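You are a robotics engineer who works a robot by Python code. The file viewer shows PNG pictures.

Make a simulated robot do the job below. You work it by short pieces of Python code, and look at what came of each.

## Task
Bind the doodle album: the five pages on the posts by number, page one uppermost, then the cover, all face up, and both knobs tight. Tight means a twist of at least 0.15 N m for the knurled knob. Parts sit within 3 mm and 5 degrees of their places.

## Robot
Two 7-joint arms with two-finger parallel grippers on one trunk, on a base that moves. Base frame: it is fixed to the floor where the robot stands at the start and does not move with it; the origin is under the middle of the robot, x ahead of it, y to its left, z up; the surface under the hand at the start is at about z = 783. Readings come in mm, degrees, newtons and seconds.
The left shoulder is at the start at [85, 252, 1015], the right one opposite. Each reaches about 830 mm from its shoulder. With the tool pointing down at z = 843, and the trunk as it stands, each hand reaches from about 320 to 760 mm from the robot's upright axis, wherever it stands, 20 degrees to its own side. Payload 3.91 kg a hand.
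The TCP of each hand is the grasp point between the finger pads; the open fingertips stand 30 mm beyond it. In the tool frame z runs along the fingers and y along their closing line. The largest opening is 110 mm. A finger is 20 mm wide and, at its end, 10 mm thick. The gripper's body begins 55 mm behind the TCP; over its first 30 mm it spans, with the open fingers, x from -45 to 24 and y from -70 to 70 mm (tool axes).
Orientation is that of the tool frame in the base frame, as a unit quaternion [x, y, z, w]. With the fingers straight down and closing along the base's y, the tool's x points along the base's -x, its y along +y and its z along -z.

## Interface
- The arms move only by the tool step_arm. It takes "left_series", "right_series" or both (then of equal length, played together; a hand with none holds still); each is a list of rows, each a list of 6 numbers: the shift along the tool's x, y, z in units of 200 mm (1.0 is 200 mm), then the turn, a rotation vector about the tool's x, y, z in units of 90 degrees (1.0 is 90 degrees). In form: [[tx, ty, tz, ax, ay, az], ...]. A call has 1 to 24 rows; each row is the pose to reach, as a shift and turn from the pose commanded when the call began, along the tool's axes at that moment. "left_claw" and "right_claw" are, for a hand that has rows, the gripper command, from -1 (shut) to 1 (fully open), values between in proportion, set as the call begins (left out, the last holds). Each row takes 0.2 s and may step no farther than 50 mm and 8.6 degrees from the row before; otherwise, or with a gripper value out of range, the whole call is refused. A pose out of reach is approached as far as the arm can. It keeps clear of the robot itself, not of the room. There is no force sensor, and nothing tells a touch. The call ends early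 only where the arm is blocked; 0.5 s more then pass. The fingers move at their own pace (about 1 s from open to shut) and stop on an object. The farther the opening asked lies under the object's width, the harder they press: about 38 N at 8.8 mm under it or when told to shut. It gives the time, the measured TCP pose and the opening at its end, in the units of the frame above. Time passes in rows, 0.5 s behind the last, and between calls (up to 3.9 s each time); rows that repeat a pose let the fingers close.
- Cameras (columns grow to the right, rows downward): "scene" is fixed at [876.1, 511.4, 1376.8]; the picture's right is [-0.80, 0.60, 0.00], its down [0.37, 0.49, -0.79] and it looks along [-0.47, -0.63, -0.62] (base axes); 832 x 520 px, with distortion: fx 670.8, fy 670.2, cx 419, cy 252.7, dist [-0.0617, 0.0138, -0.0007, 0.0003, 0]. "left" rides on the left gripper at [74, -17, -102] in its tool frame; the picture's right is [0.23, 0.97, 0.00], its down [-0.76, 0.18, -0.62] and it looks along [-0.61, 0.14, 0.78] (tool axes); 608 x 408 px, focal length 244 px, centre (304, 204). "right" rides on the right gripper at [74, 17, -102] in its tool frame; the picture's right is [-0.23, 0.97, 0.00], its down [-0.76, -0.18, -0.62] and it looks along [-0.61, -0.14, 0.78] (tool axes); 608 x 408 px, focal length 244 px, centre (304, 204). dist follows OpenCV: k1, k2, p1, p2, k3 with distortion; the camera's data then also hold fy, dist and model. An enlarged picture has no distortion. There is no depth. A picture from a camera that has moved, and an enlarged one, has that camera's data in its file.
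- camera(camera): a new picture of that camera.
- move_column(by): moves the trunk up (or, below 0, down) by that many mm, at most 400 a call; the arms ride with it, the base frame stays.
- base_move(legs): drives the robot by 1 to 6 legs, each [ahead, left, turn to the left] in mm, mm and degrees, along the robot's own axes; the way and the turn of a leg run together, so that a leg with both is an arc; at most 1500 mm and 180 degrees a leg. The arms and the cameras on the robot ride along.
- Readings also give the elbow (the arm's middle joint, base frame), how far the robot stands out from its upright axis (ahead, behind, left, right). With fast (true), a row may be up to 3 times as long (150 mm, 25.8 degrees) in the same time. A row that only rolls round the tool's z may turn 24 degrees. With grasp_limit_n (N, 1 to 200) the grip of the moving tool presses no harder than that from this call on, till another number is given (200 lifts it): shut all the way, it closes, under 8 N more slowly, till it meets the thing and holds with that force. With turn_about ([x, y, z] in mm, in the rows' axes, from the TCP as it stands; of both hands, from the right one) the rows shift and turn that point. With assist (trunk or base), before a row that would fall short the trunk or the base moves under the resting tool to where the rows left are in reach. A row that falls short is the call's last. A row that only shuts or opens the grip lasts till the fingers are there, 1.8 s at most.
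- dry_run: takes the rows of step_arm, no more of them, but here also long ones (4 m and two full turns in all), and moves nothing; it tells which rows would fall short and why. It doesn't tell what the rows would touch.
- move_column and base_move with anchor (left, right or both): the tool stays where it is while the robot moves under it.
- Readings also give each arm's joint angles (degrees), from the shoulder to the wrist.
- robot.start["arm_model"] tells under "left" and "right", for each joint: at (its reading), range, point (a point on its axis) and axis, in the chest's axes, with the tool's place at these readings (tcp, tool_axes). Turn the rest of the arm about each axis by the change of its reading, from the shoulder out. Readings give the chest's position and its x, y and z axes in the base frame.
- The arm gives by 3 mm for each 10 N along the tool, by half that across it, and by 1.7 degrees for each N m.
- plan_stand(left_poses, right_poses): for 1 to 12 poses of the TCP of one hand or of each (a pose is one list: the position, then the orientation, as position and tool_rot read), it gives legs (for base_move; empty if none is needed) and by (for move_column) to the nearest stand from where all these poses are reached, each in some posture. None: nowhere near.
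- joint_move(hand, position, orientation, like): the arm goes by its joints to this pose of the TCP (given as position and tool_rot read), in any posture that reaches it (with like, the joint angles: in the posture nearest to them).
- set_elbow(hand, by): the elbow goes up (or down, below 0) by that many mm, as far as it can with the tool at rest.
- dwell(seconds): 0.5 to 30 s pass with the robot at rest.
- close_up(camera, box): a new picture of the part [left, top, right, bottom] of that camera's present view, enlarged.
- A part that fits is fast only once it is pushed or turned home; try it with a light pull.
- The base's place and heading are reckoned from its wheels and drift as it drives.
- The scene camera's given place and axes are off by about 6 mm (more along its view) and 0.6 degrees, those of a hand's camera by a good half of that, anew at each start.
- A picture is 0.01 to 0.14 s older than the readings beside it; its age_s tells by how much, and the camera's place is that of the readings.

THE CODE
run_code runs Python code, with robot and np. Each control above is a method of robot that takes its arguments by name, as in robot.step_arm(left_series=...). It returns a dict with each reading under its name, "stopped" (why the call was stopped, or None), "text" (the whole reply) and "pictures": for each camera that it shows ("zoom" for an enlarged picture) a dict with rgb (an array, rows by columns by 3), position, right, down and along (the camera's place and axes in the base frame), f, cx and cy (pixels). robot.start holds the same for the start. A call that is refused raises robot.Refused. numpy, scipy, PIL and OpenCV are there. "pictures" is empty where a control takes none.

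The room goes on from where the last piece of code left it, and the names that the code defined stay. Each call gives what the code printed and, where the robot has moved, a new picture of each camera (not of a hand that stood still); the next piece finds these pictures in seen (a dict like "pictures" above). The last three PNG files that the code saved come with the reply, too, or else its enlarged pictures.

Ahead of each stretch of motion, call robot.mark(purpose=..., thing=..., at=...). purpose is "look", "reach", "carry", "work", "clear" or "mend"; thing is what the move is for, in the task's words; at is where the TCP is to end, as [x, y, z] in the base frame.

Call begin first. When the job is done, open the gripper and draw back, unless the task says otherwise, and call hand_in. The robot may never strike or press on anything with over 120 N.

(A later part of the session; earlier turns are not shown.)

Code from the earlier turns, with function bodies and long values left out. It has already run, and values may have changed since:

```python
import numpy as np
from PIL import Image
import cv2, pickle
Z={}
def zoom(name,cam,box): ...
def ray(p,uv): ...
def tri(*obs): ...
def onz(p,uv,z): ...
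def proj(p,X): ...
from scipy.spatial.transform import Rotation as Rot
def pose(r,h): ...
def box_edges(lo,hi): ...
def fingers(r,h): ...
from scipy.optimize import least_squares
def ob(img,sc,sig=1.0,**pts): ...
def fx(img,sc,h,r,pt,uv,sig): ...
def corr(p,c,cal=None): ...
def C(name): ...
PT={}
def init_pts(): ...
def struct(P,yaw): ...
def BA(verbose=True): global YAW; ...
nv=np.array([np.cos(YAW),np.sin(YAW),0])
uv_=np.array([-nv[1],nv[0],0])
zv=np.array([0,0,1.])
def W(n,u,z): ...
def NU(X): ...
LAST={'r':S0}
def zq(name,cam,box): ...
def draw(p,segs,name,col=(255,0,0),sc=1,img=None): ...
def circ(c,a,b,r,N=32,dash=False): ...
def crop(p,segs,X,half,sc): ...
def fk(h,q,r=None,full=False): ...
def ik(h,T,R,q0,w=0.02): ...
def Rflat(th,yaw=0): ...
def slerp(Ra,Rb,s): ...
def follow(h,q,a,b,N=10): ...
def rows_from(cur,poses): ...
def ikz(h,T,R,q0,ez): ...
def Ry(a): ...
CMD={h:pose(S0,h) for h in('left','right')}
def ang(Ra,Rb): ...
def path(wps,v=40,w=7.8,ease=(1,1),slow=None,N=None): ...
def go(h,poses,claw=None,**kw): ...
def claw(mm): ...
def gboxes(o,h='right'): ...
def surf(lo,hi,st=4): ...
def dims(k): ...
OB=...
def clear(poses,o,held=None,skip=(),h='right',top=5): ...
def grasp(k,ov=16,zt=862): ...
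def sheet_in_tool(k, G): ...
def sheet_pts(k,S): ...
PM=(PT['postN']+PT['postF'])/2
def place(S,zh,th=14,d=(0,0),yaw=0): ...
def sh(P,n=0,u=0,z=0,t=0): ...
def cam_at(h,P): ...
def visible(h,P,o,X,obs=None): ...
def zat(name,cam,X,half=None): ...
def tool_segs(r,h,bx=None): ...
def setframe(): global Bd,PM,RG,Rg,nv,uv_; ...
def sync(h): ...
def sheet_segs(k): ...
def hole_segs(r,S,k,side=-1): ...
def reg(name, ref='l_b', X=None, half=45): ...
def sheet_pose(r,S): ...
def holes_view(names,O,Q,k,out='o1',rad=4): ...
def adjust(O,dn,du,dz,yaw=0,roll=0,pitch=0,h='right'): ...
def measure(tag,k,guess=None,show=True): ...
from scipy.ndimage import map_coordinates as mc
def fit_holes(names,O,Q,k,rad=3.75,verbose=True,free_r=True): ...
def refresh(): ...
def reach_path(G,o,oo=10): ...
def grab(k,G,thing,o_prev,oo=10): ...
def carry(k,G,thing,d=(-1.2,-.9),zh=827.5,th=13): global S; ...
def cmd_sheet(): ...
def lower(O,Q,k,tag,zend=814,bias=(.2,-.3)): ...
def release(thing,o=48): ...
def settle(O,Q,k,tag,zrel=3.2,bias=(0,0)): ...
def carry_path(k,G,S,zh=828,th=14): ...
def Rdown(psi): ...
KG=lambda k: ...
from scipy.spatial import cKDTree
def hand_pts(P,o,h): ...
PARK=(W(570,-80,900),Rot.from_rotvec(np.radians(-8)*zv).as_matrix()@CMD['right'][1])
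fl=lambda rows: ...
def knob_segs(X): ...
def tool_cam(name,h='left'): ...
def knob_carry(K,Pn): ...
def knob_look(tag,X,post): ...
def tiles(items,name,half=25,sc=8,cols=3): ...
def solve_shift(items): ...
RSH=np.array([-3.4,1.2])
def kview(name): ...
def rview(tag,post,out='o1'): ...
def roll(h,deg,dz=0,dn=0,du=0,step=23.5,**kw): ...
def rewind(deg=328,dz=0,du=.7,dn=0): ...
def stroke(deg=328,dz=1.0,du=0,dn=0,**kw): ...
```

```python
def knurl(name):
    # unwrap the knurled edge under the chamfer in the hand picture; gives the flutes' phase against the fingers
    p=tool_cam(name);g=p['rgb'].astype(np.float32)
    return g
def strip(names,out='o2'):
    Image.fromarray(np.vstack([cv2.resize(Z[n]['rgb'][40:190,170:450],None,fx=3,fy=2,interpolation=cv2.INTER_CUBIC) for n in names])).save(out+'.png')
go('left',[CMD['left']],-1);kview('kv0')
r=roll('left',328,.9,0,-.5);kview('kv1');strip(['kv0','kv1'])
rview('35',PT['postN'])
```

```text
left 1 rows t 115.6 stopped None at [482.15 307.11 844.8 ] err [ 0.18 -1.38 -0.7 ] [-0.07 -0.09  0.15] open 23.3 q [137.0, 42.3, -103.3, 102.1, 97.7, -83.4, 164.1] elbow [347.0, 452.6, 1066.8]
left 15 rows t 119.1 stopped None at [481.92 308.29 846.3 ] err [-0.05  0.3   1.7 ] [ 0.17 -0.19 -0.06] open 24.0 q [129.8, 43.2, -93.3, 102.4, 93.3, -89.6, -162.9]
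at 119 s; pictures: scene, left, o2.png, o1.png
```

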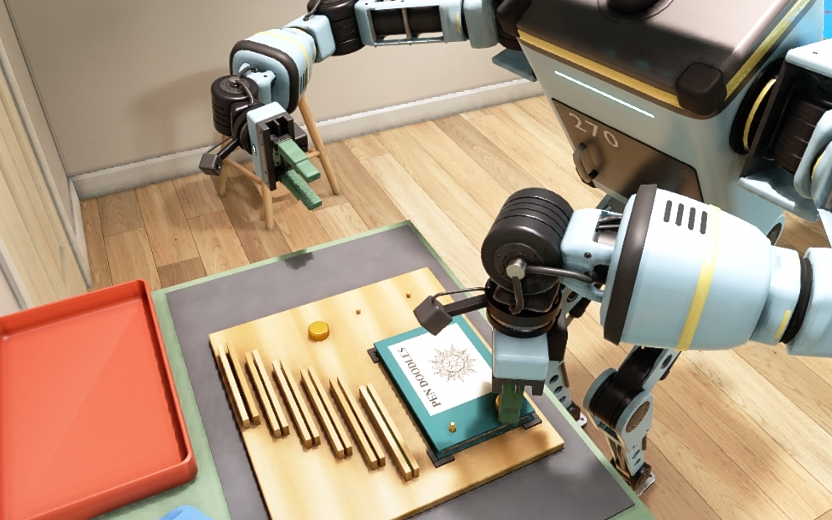

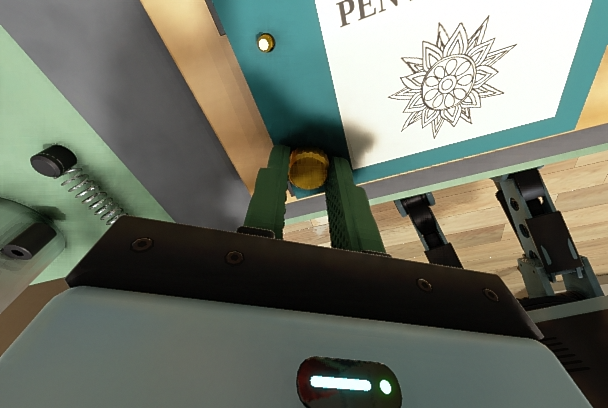

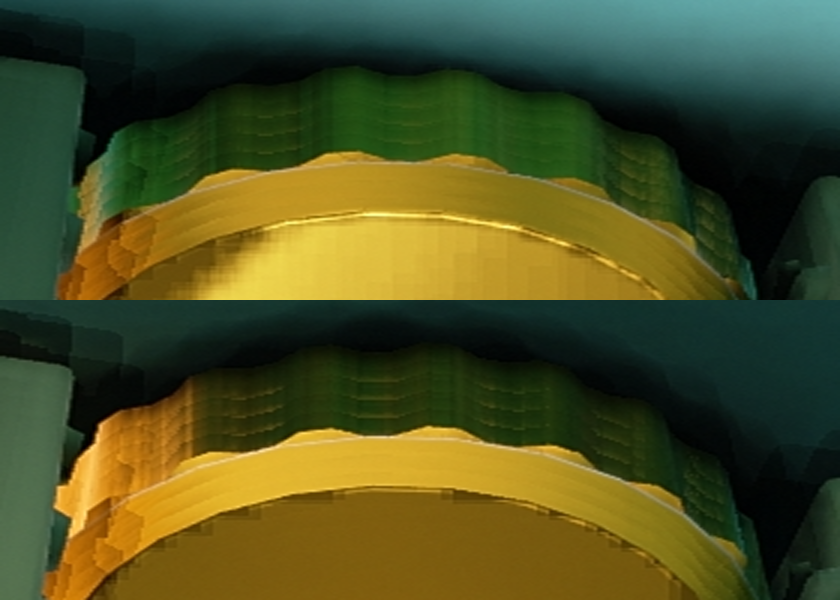

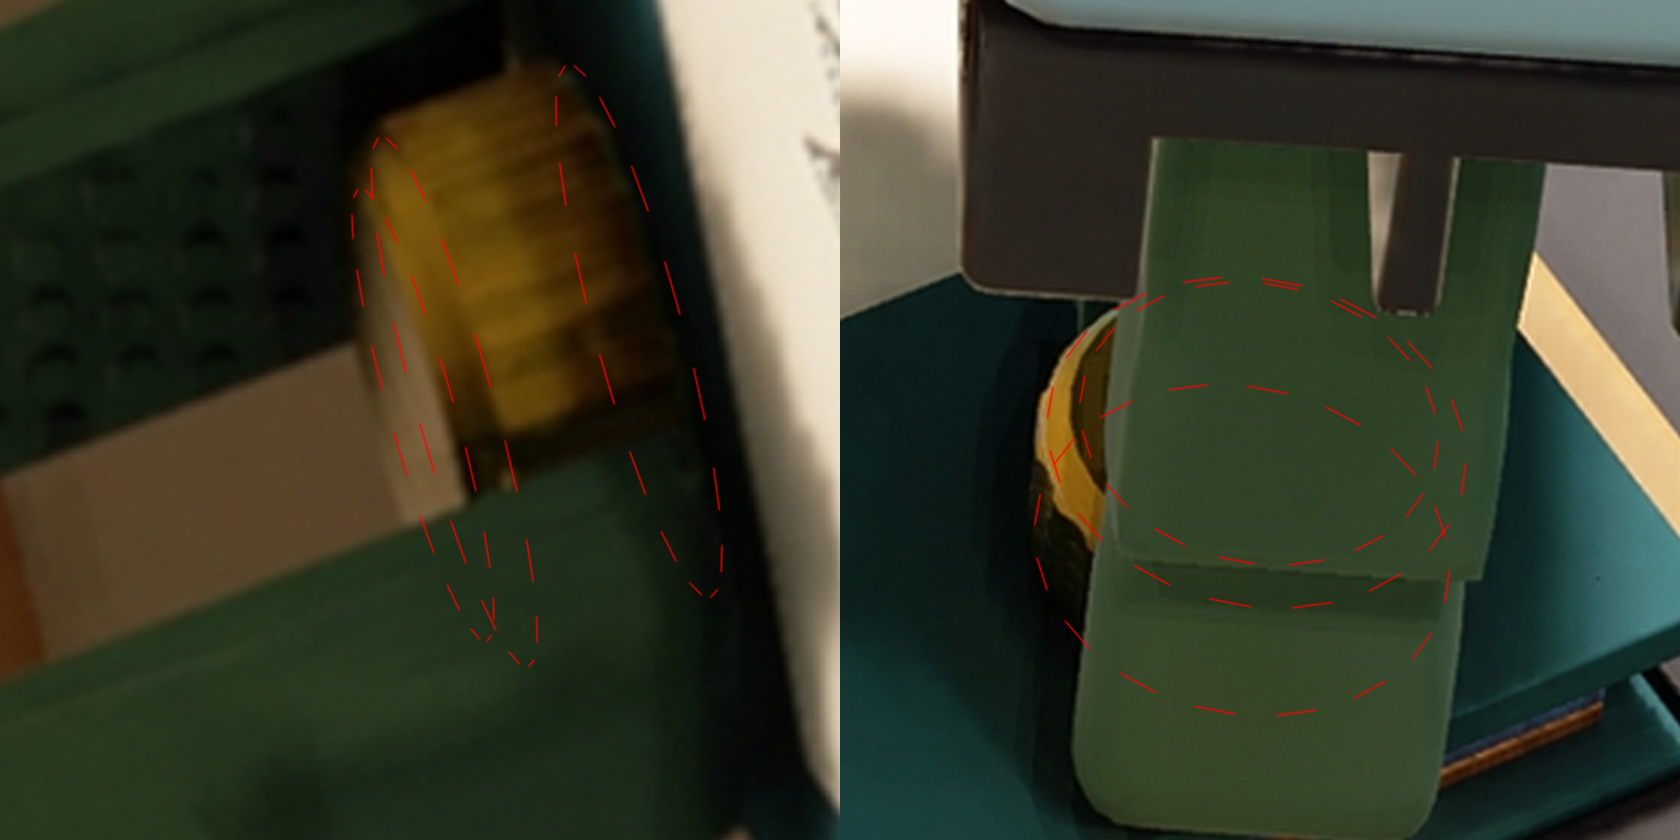

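```python
def flute(name):
    p=tool_cam(name);g=cv2.GaussianBlur(p['rgb'].astype(np.float32),(0,0),.8)
    # top face outline: strongest radial edge near the expected circle
    c=np.array([0,0,20.4]);ex,ey=np.eye(3)[:2]
    for it,wd in enumerate((1.6,.9,.6)):
        pts=[]
        for a in np.radians(np.r_[np.arange(-55,56,5),np.arange(130,231,5)]):
            rr=np.arange(10.9-wd,10.9+wd,.05);uv=proj(p,c+rr[:,None]*(ex*np.cos(a)+ey*np.sin(a)))
            pr=np.stack([mc(g[...,i],[uv[:,1]-.5,uv[:,0]-.5],order=1) for i in range(3)],1);gr=np.linalg.norm(np.gradient(pr,axis=0),axis=1)
            pts.append(onz(p,uv[gr.argmax()],20.4)[:2])
        pts=np.array(pts);s=least_squares(lambda x:np.linalg.norm(pts-x[:2],axis=1)-x[2],[c[0],c[1],10.9],loss='cauchy',f_scale=.2);c[:2]=s.x[:2]
    A=np.radians(np.arange(-50,50,.25));rows=[]
    for rr,dz in [(x,1.6) for x in np.arange(10.5,14,.05)]:
        uv=proj(p,c+[0,0,dz]+rr*(np.cos(A)[:,None]*ex+np.sin(A)[:,None]*ey));rows.append(np.stack([mc(p['rgb'][...,i].astype(np.float32),[uv[:,1]-.5,uv[:,0]-.5],order=1) for i in range(3)],1))
    im=np.array(rows)[::-1];return np.round(s.x,2),im.astype(np.uint8)
def strip(names,out='o2'):
    a=[]
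    for n in names:
        x,im=flute(n);print(n,x);im=cv2.resize(im,None,fx=3,fy=2).copy()
        for d in range(-45,46,9): cv2.line(im,(int((d+50)*12),0),(int((d+50)*12),14 if d%18 else 28),(255,0,0),1)
        a.append(im)
    Image.fromarray(np.vstack(a)).save(out+'.png')
r=rewind(135,-.3,.2)
go('left',[CMD['left']],-1,grasp_limit_n=30);kview('kv2')
r=roll('left',45,0,step=15);kview('kv3');strip(['kv0','kv1','kv2','kv3'])
rview('36',PT['postN'])
```

```text
left 1 rows t 119.7 stopped None at [481.84 308.17 846.  ] err [-0.13  0.18  1.4 ] [ 0.17 -0.19 -0.06] open 33.0 q [129.7, 43.3, -93.2, 102.3, 93.4, -89.5, -163.1] elbow [344.8, 456.5, 1037.3]
left 7 rows t 121.6 stopped None at [480.79 309.9  844.9 ] err [-1.17  1.71  0.  ] [-0.25  0.07 -0.24] open 33.0 q [133.1, 43.3, -96.7, 102.5, 95.2, -87.5, -28.0]
left 1 rows t 122.2 stopped None at [481.25 307.55 844.6 ] err [-0.72 -0.64 -0.3 ] [0.   0.   0.25] open 24.0 q [133.1, 43.3, -96.6, 102.5, 95.3, -87.7, -28.4] elbow [344.1, 459.4, 1043.8]
left 4 rows t 123.4 stopped None at [481.54 307.09 844.3 ] err [-0.43 -1.09 -0.6 ] [ 0.    0.   -0.31] open 24.3 q [131.4, 43.4, -94.5, 102.5, 94.4, -88.7, -72.8]
kv0 [-1.17  0.25 10.96]
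kv1 [ 6.000e-02 -1.000e-02  1.106e+01]
kv2 [-0.54  0.04 10.88]
kv3 [-0.45  0.11 10.84]
at 123 s; pictures: scene, left, o2.png, o1.png
```

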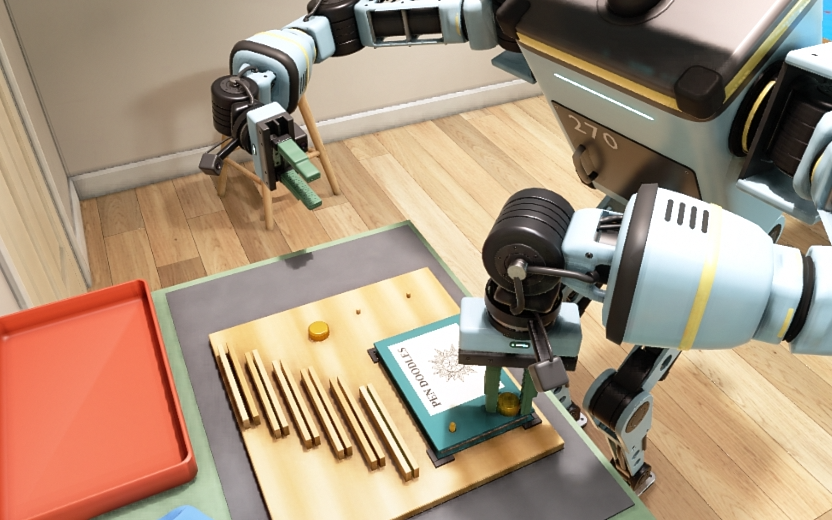

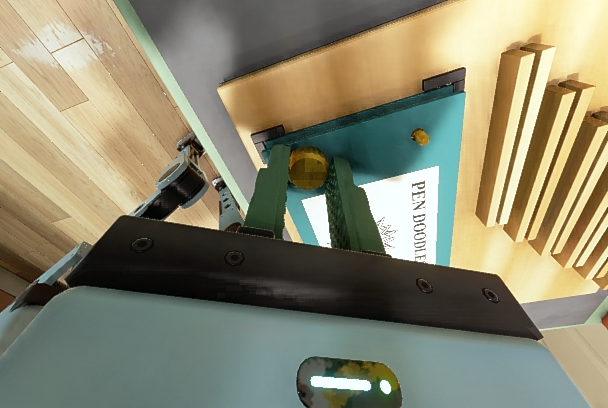

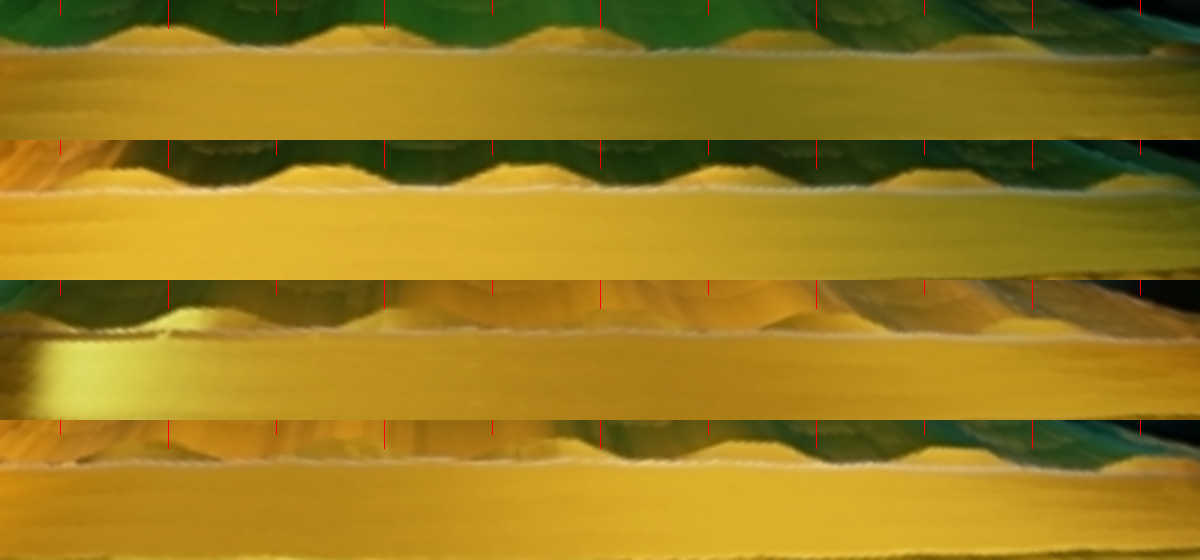

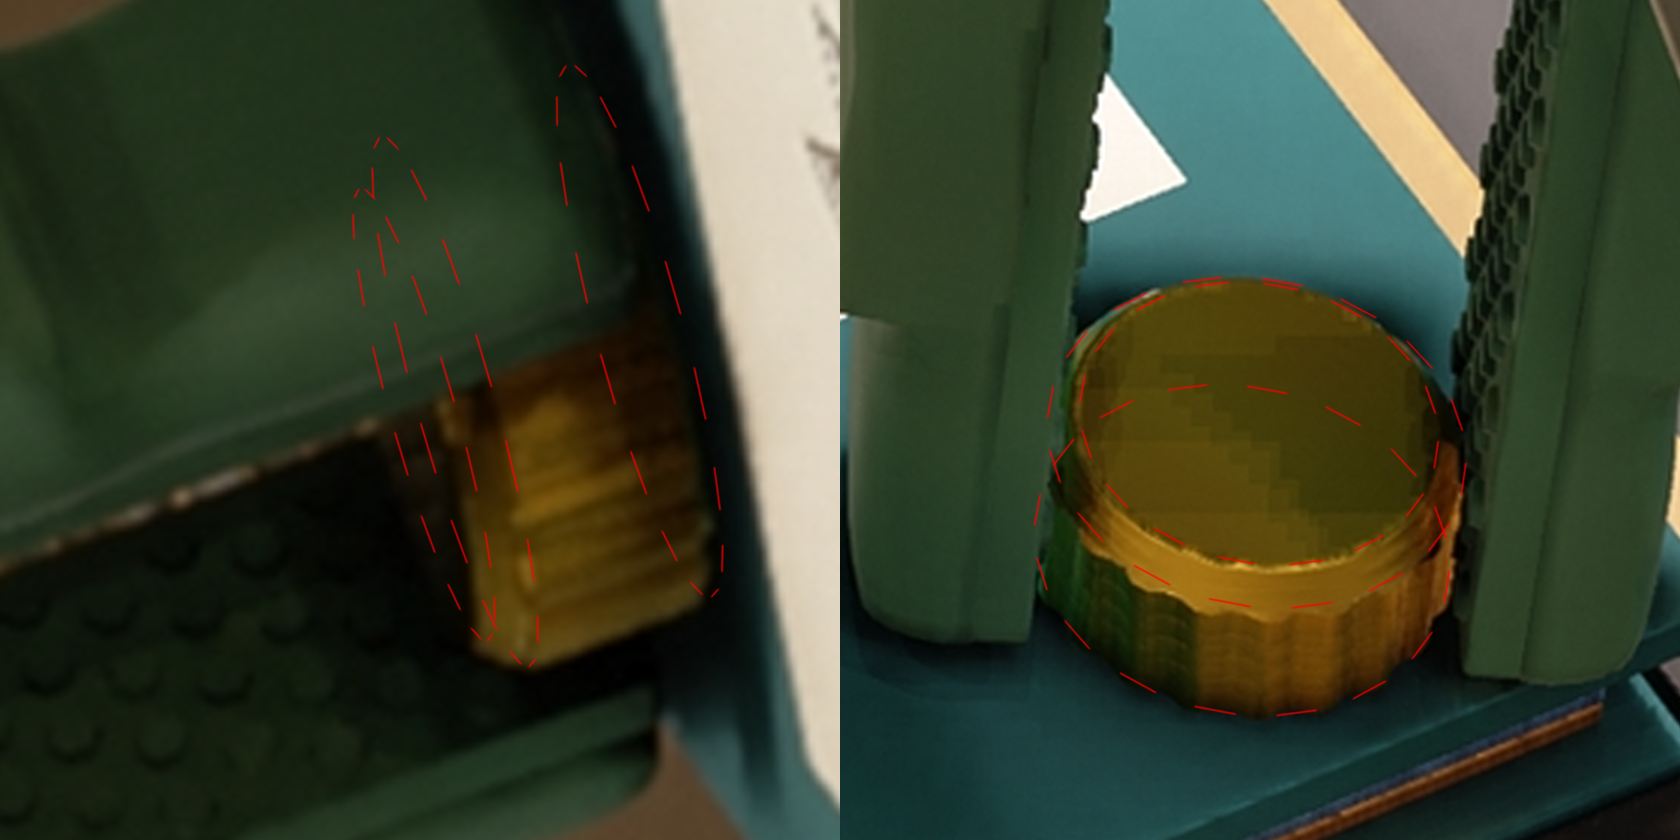

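```python
r=roll('left',27,0,step=14);kview('kv4');strip(['kv2','kv3','kv4'])
zat('s37','scene',PT['postN'])
X=np.r_[PT['postN'][:2],818]
Image.fromarray(np.vstack([crop(n,[],X,95,5)[350:] for n in('s36','s37')])).save('o1.png')
```

```text
left 3 rows t 124.3 stopped None at [482.04 307.7  844.3 ] err [ 0.07 -0.49 -0.6 ] [ 0.02 -0.11 -0.2 ] open 23.5 q [131.4, 43.4, -94.2, 102.4, 94.5, -89.0, -100.0]
kv2 [-0.54  0.04 10.88]
kv3 [-0.45  0.11 10.84]
kv4 [-0.22 -0.06 10.97]
at 124 s; pictures: scene, left, o2.png, o1.png
```

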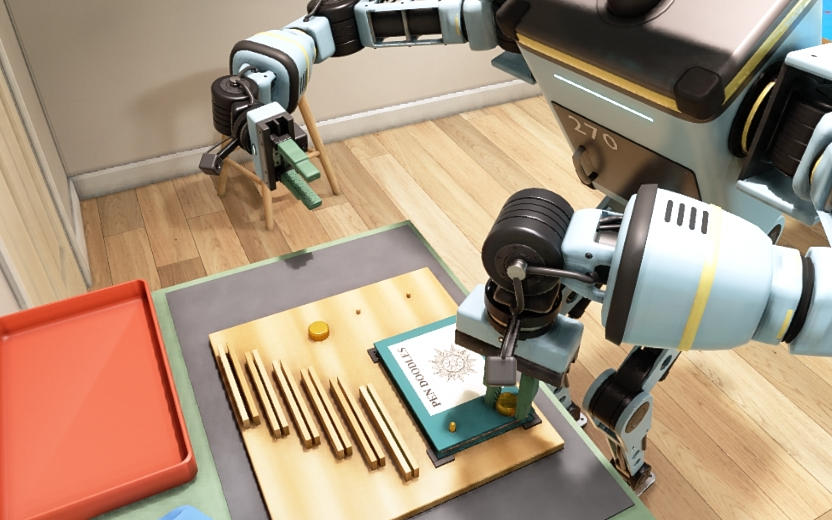

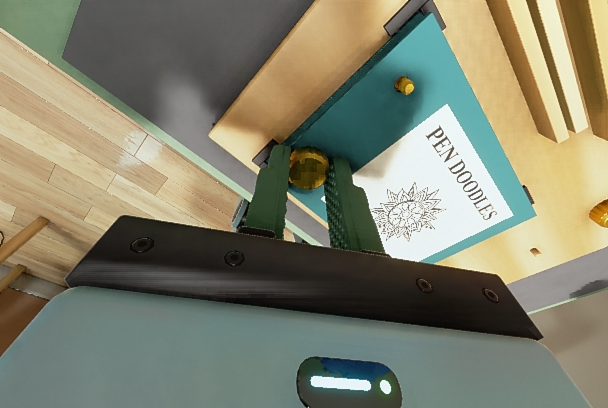

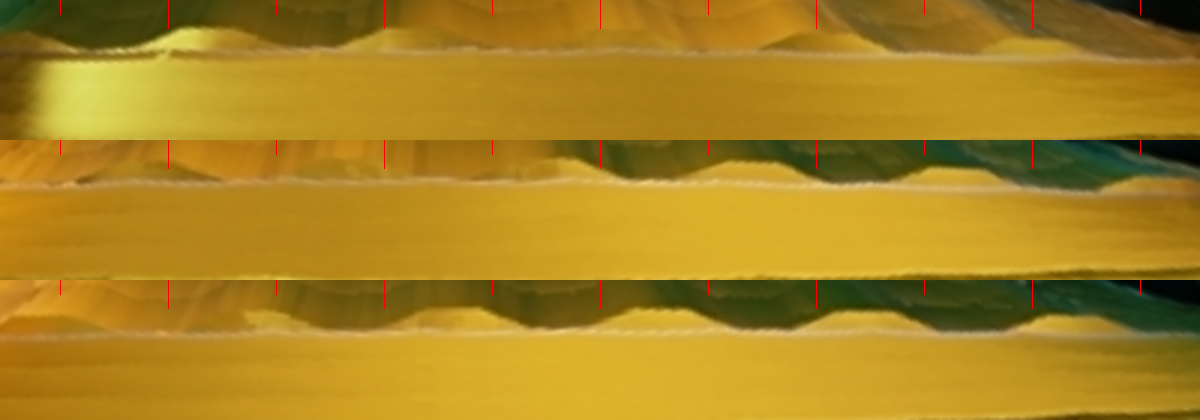

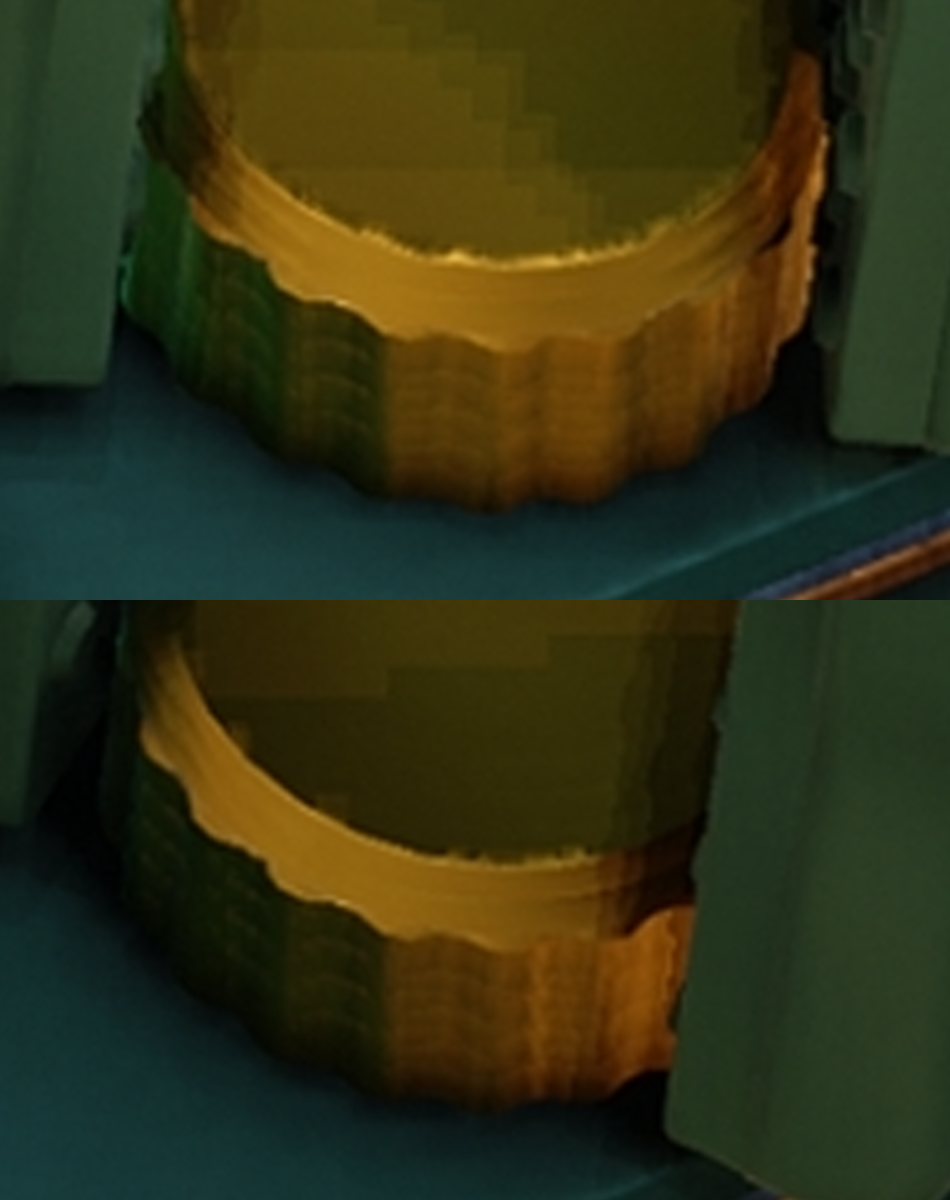

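```python
P=CMD['left']
rows=[[0,0,0,0,0,a/90] for a in(2,10,20,27)]
r=robot.step_arm(left_series=rows,left_claw=-1,grasp_limit_n=200);LAST['r']=r
CMD['left']=(P[0],P[1]@Rot.from_rotvec([0,0,np.radians(27)]).as_matrix())
t,Rm=pose(r,'left');print(r['time'],r['stopped'],np.round(np.degrees(Rot.from_matrix(CMD['left'][1].T@Rm).as_rotvec()),2),r['left_joint angles'],r['left_opening'])
kview('kv5');strip(['kv3','kv4','kv5'])
zat('s38','scene',PT['postN'])
Image.fromarray(np.vstack([crop(n,[],X,95,5)[350:] for n in('s37','s38')])).save('o1.png')
```

```text
125.4 None [-0.11  0.12 -0.16] [131.3, 43.5, -93.9, 102.5, 94.5, -89.3, -127.0] 23.8
kv3 [-0.45  0.11 10.84]
kv4 [-0.22 -0.06 10.97]
kv5 [ 0.48  0.04 10.81]
at 125 s; pictures: scene, left, o2.png, o1.png
```

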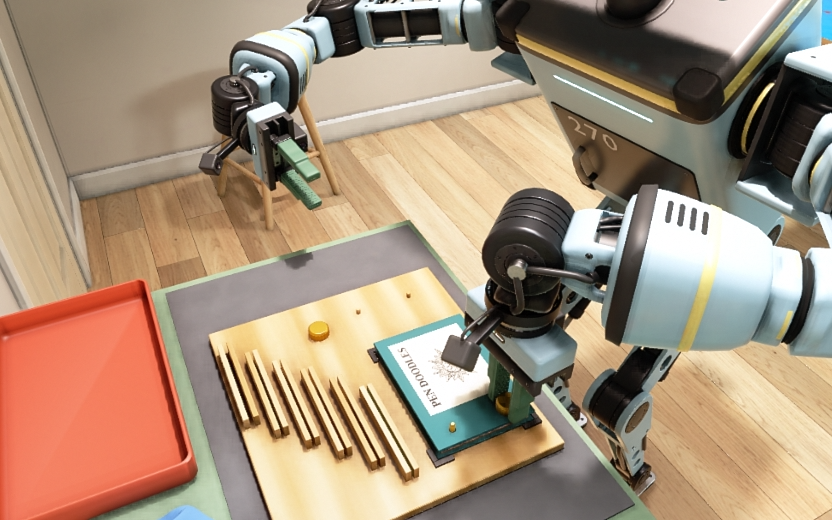

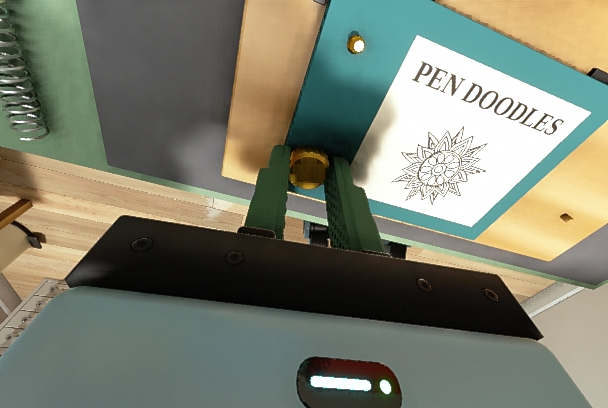

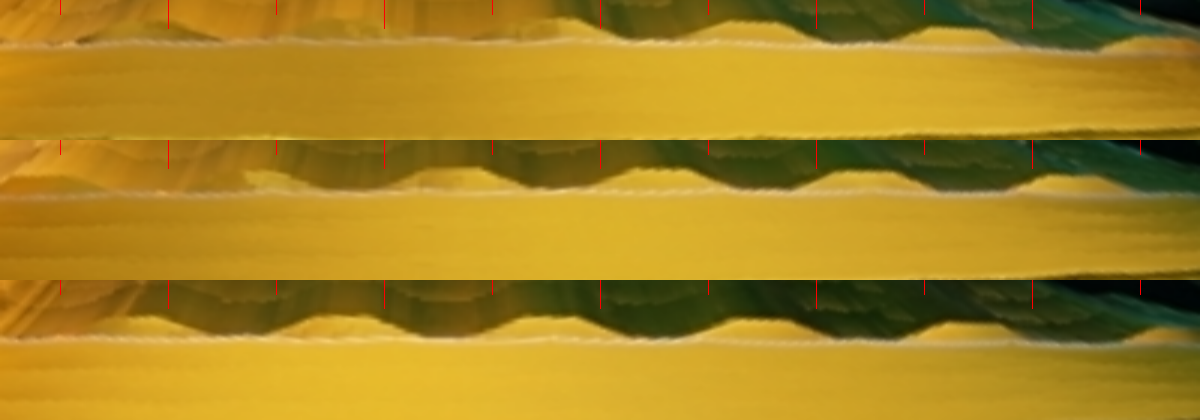

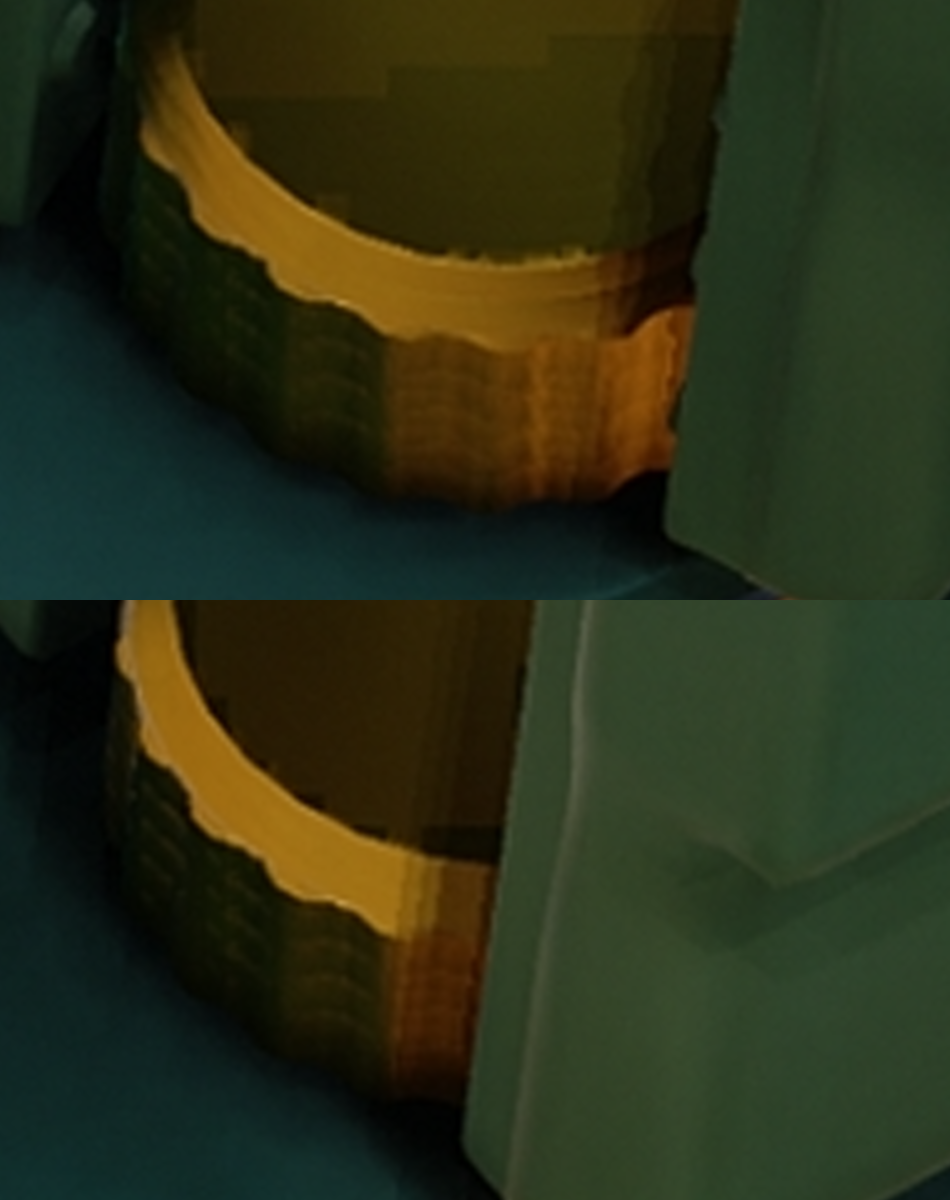

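```python
def psi_of(R): 
    M=np.diag([-1.,1,-1]).T@R;return np.degrees(np.arctan2(M[1,0],M[0,0]))
psi0=psi_of(CMD['left'][1])%360;print(psi0)
PSI=-114;K2=KG('k2');c=CMD['left'];I=np.eye(3)
H2=sh(K2,z=16);D=H2[0]-c[0]
wp=[(c[0],I),(c[0]+20*zv,I),(np.r_[(c[0]+.15*D)[:2],872],I),(np.r_[(c[0]+.88*D)[:2],864],I),(H2[0]+7*zv,I),(H2[0],I)]
pp=path(wp,v=20,slow={0:1.8,4:2.5},N=16)
st=np.ones(16);st[0]=st[-2]=.5;st[-1]=0.1;s=np.cumsum(st)/st.sum();dpsi=(PSI-psi0)*s
rows=[[float(v) for v in np.r_[c[1].T@(T-c[0])/200,0,0,a/90]] for (T,_),a in zip(pp,dpsi)]
poses=[(T,c[1]@Rot.from_rotvec([0,0,np.radians(a)]).as_matrix()) for (T,_),a in zip(pp,dpsi)]
OB['k1']=([469,296,812],[494,321,824]);clear(poses,38,h='left')
print(np.round(np.diff(np.r_[0,dpsi]),1));print([round(cKDTree(hand_pts(a,38,'left')).query(hand_pts(PARK,40,'right'))[0].min()) for a in poses])
t=robot.dry_run(left_series=rows)['text'];print(t);assert 'every row' in t
robot.mark(purpose='clear',thing='first knob',at=[float(x) for x in c[0]+20*zv])
go('left',[c],claw(38))
robot.mark(purpose='reach',thing='second knob',at=[float(x) for x in K2[0]])
try: r=robot.step_arm(left_series=rows)
except robot.Refused as e:
    print('refused',e);r=robot.step_arm(left_series=rows,fast=True)
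LAST['r']=r;CMD['left']=poses[-1];print(r['time'],r['stopped'],NU(pose(r,'left')[0]-H2[0]),r['left_joint angles'],round(ang(pose(r,'left')[1],K2[1]),2))
zat('s39','scene',PT['k2']+4*zv);draw('s39',knob_segs(PT['k2'])+fingers(r,'left'),'os',sc=1.2)
kview('kv6');draw('kv6',knob_segs(PT['k2']),'ol',sc=1.6)
zat('s40','scene',PM-6*zv);draw('s40',knob_segs(np.r_[PT['postN'][:2],823.9])+circ(PT['postF'],nv,uv_,2,dash=True),'o3',sc=1.5)
```

```text
185.99999999999997
   clear: [(('tip-1', 'k1'), (3.3, 0)), (('tip1', 'k1'), (4.4, 0)), (('tip1', 'k2'), (6.6, 15)), (('tip-1', 'k2'), (7.6, 15)), (('tip1', 'stack'), (7.9, 0))]
[-10.6 -21.3 -21.3 -21.3 -21.3 -21.3 -21.3 -21.3 -21.3 -21.3 -21.3 -21.3
 -21.3 -21.3 -10.6  -2.1]
[307, 303, 297, 284, 268, 245, 219, 195, 182, 154, 110, 89, 80, 94, 95, 94]
every row is in reach
left 1 rows t 125.9 stopped None at [481.51 307.8  844.3 ] err [-0.46 -0.39 -0.6 ] [-0.11  0.12 -0.16] open 37.5 q [131.3, 43.5, -93.9, 102.5, 94.5, -89.3, -127.0] elbow [345.1, 456.9, 1037.5]
refused row 1 steps farther than a row can; nothing moved
129.6 None [ 0.41  0.44 -0.8 ] [135.1, -3.6, -106.6, 49.9, 108.6, -83.6, 165.2] 0.24
at 130 s; pictures: scene, left, os.png, ol.png, o3.png
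```

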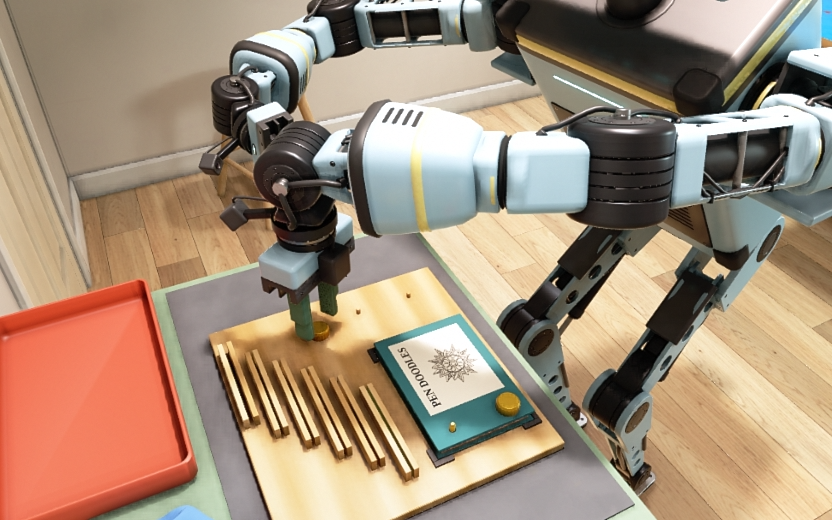

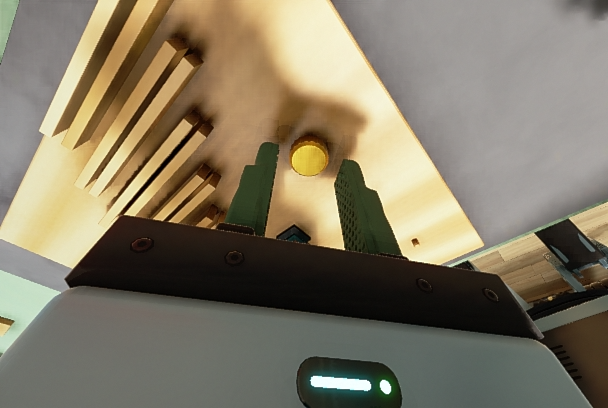

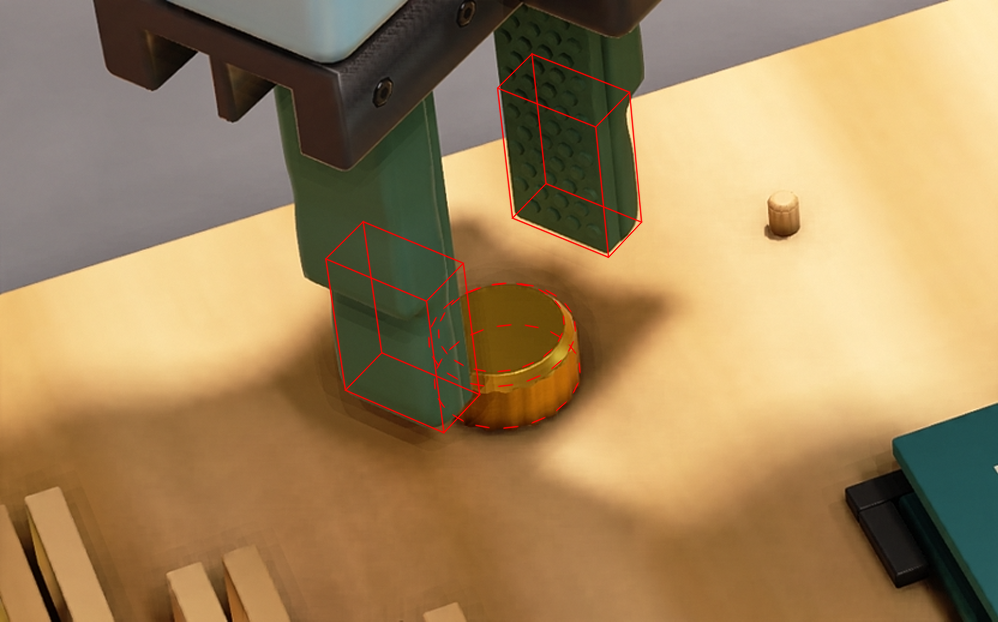

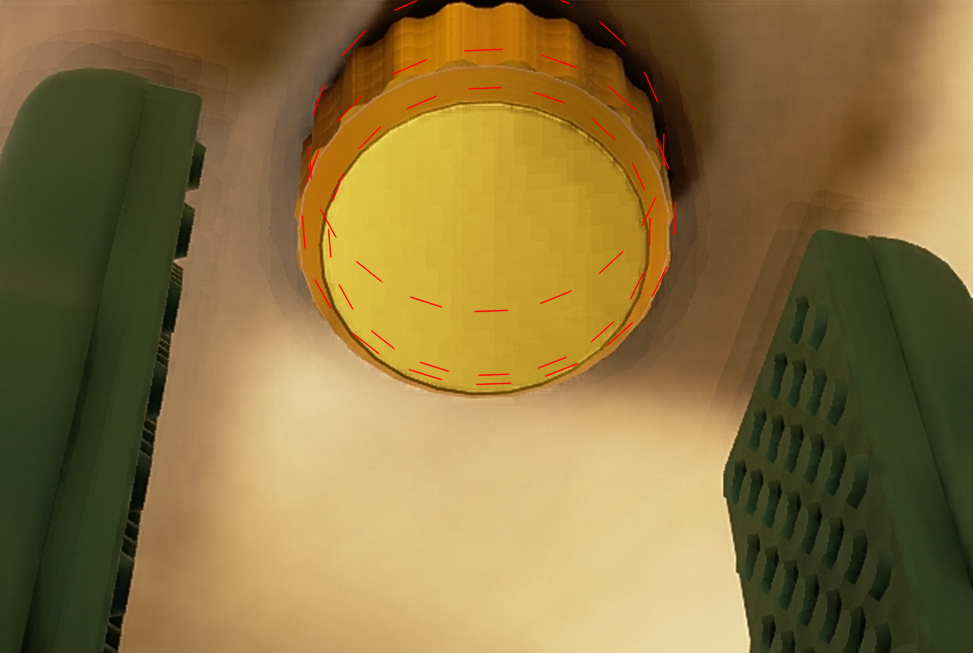

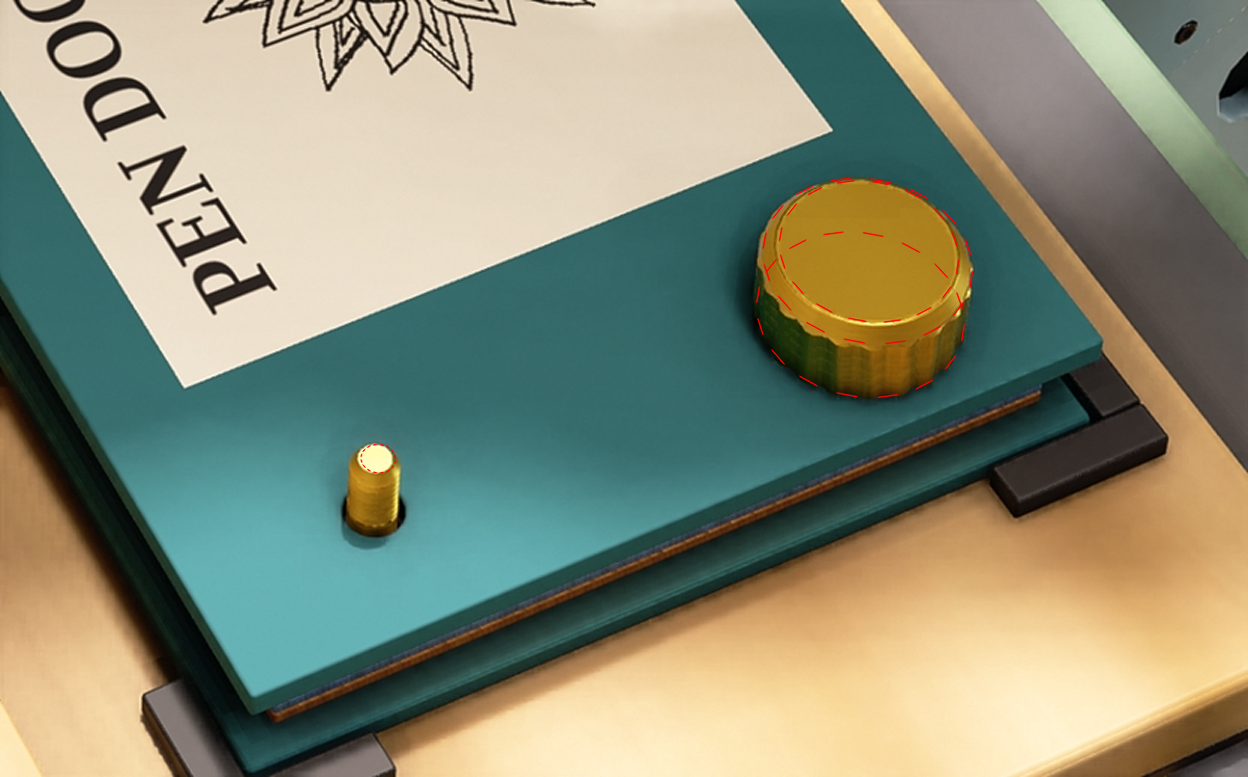

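```python
kt=onz(tool_cam('kv6'),np.array([485,248])/1.6,36.5);print('knob in tool',kt)
kt1=onz(tool_cam('l24'),np.array([484,279])/1.6,36.8);print('first knob then',kt1)
d=K2[1]@np.r_[kt[:2]-kt1[:2],0]*.7;print(NU(d))
K2=(K2[0]+d,K2[1])
r=go('left',path([CMD['left'],K2],N=3))
r=go('left',[K2],-1)
assert 22<r['left_opening']<26
kview('kv0');x,_=flute('kv0');print('knob centre in tool',x)
PT['postF']=PT['postF']+W(.15,0,0)
PFo=(np.r_[PT['postF'][:2],827.2+(822.1+3-794.7)]-K2[1]@[x[0],x[1],0]+W(.3,-.2,0),K2[1])
p=knob_carry(K2,PFo);clear(p,25,surf([-12.5,-12.5,20.4],[12.5,12.5,32.5]),skip=('k2','board'),h='left')
robot.mark(purpose='carry',thing='second knob',at=[float(v) for v in PFo[0]])
r=go('left',p)
KX=np.r_[PT['postF'][:2],822.1+3+11.7]
zat('r41','right',PT['postF']-3*zv);zat('s41','scene',PT['postF']);kview('kv1');print(flute('kv1')[0])
a=crop('r41',knob_segs(KX)+circ(PT['postF']-9.9*zv,nv,uv_,3,dash=True)+circ(PT['postF']-2*zv,nv,uv_,3,dash=True),KX-10*zv,70,6)
b=crop('s41',knob_segs(KX),KX-6*zv,105,4);Image.fromarray(np.hstack([a,b])).save('o2.png')
LAB={'labF':onz(C('s40'),np.array([185,388])/1.5,812.25),'labN':onz(C('s40'),np.array([832,131])/1.5,812.25),'k1':np.r_[PT['postN'][:2],823.9]}
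tiles([('la','left',LAB['labF']),('lb','left',LAB['labN'])],'o1',half=50,sc=5,cols=2)
```

```text
knob in tool [ 0.2  0.6 36.5]
first knob then [ 0.3 -0.8 36.8]
[-0.84 -0.5   0.  ]
left 3 rows t 130.5 stopped None at [618.75  99.02 828.2 ] err [ 0.24 -1.69  1.  ] [ 0.1  -0.06 -0.08] open 37.5 q [133.8, -3.5, -106.9, 50.7, 107.6, -82.2, 165.8] elbow [414.0, 199.6, 1053.1]
left 1 rows t 131.0 stopped None at [618.84  99.04 828.1 ] err [ 0.34 -1.67  0.9 ] [ 0.1  -0.06 -0.08] open 23.0 q [133.7, -3.5, -106.9, 50.7, 107.6, -82.2, 165.8] elbow [412.7, 203.3, 1048.7]
knob centre in tool [-0.07  0.17 10.93]
   clear: [(('held', 'postF'), (3.0, 10)), (('tip1', 'postF'), (9.6, 10)), (('tip-1', 'postF'), (10.6, 10)), (('held', 'stack'), (12.8, 10)), (('tip1', 'stack'), (15.3, 10))]
left 11 rows t 133.5 stopped None at [547.37 308.49 856.1 ] err [-0.96  0.43 -1.5 ] [ 0.13 -0.22 -0.08] open 23.0 q [141.6, 32.7, -109.0, 84.7, 104.6, -81.7, 162.8] elbow [372.6, 407.3, 1081.4]
[-0.18  0.04 11.02]
la [303.  196.7]
lb [305. 198.]
at 134 s; pictures: scene, left, o2.png, o1.png
```

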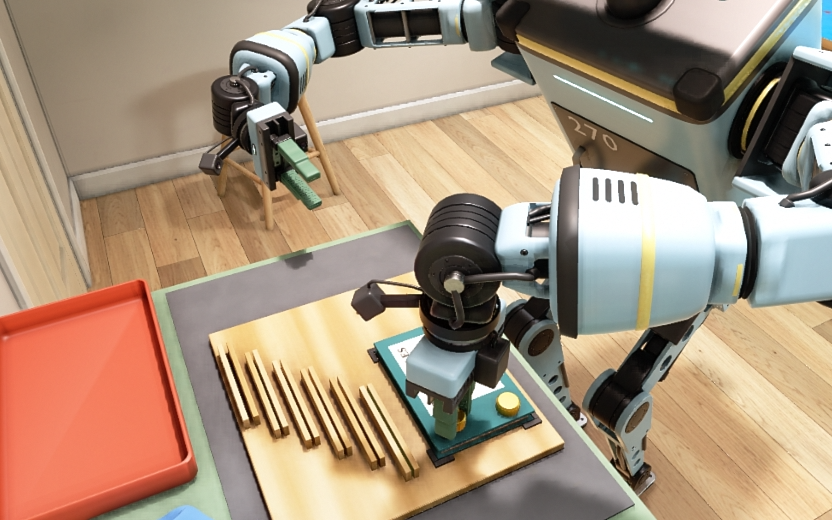

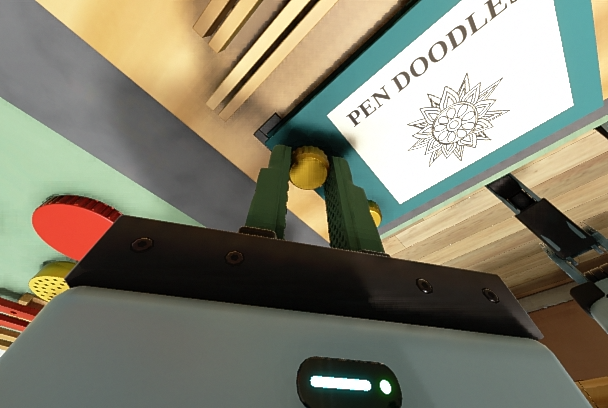

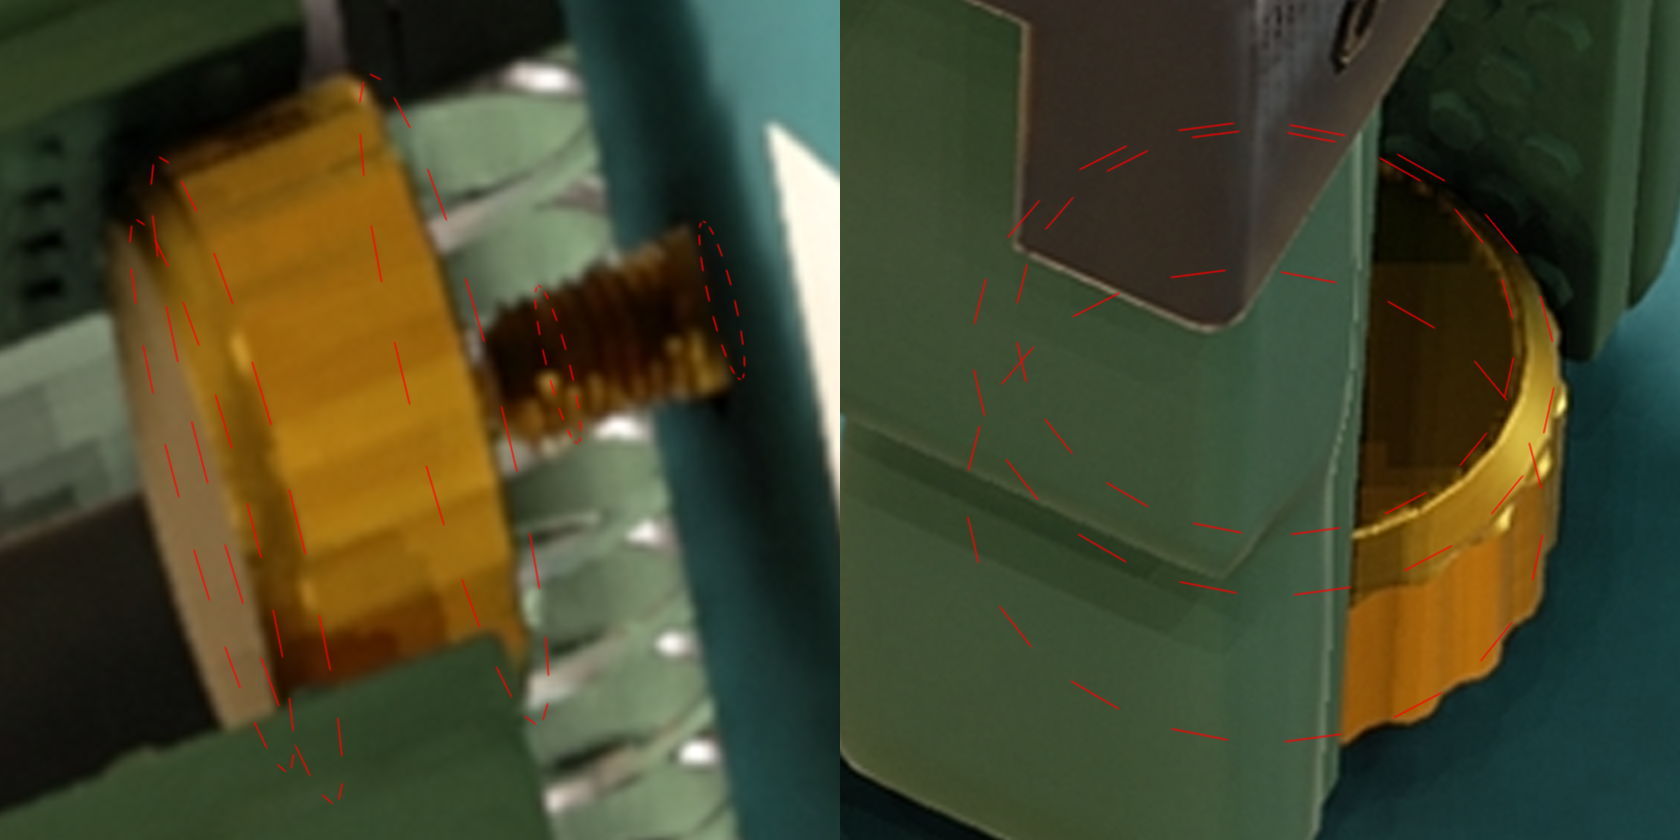

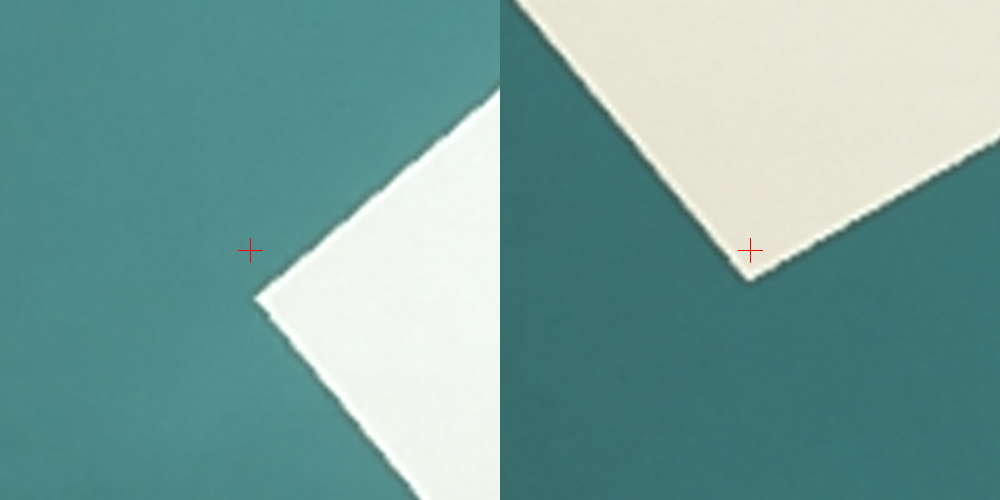

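```python
P=sh(CMD['left'],u=-.3);r=go('left',[sh(P,z=-2.5),sh(P,z=-5.5),sh(P,z=-8),sh(P,z=-9.5)])
RSH=np.array([-3.2,1.2])
rview('42',PT['postF'])
```

```text
left 4 rows t 134.5 stopped None at [548.4  306.85 847.6 ] err [ 0.07 -0.91 -0.5 ] [ 0.03 -0.16 -0.08] open 23.0 q [140.7, 32.6, -109.1, 84.5, 104.2, -81.1, 162.8] elbow [373.5, 407.6, 1077.5]
at 135 s; pictures: scene, left, o1.png
```

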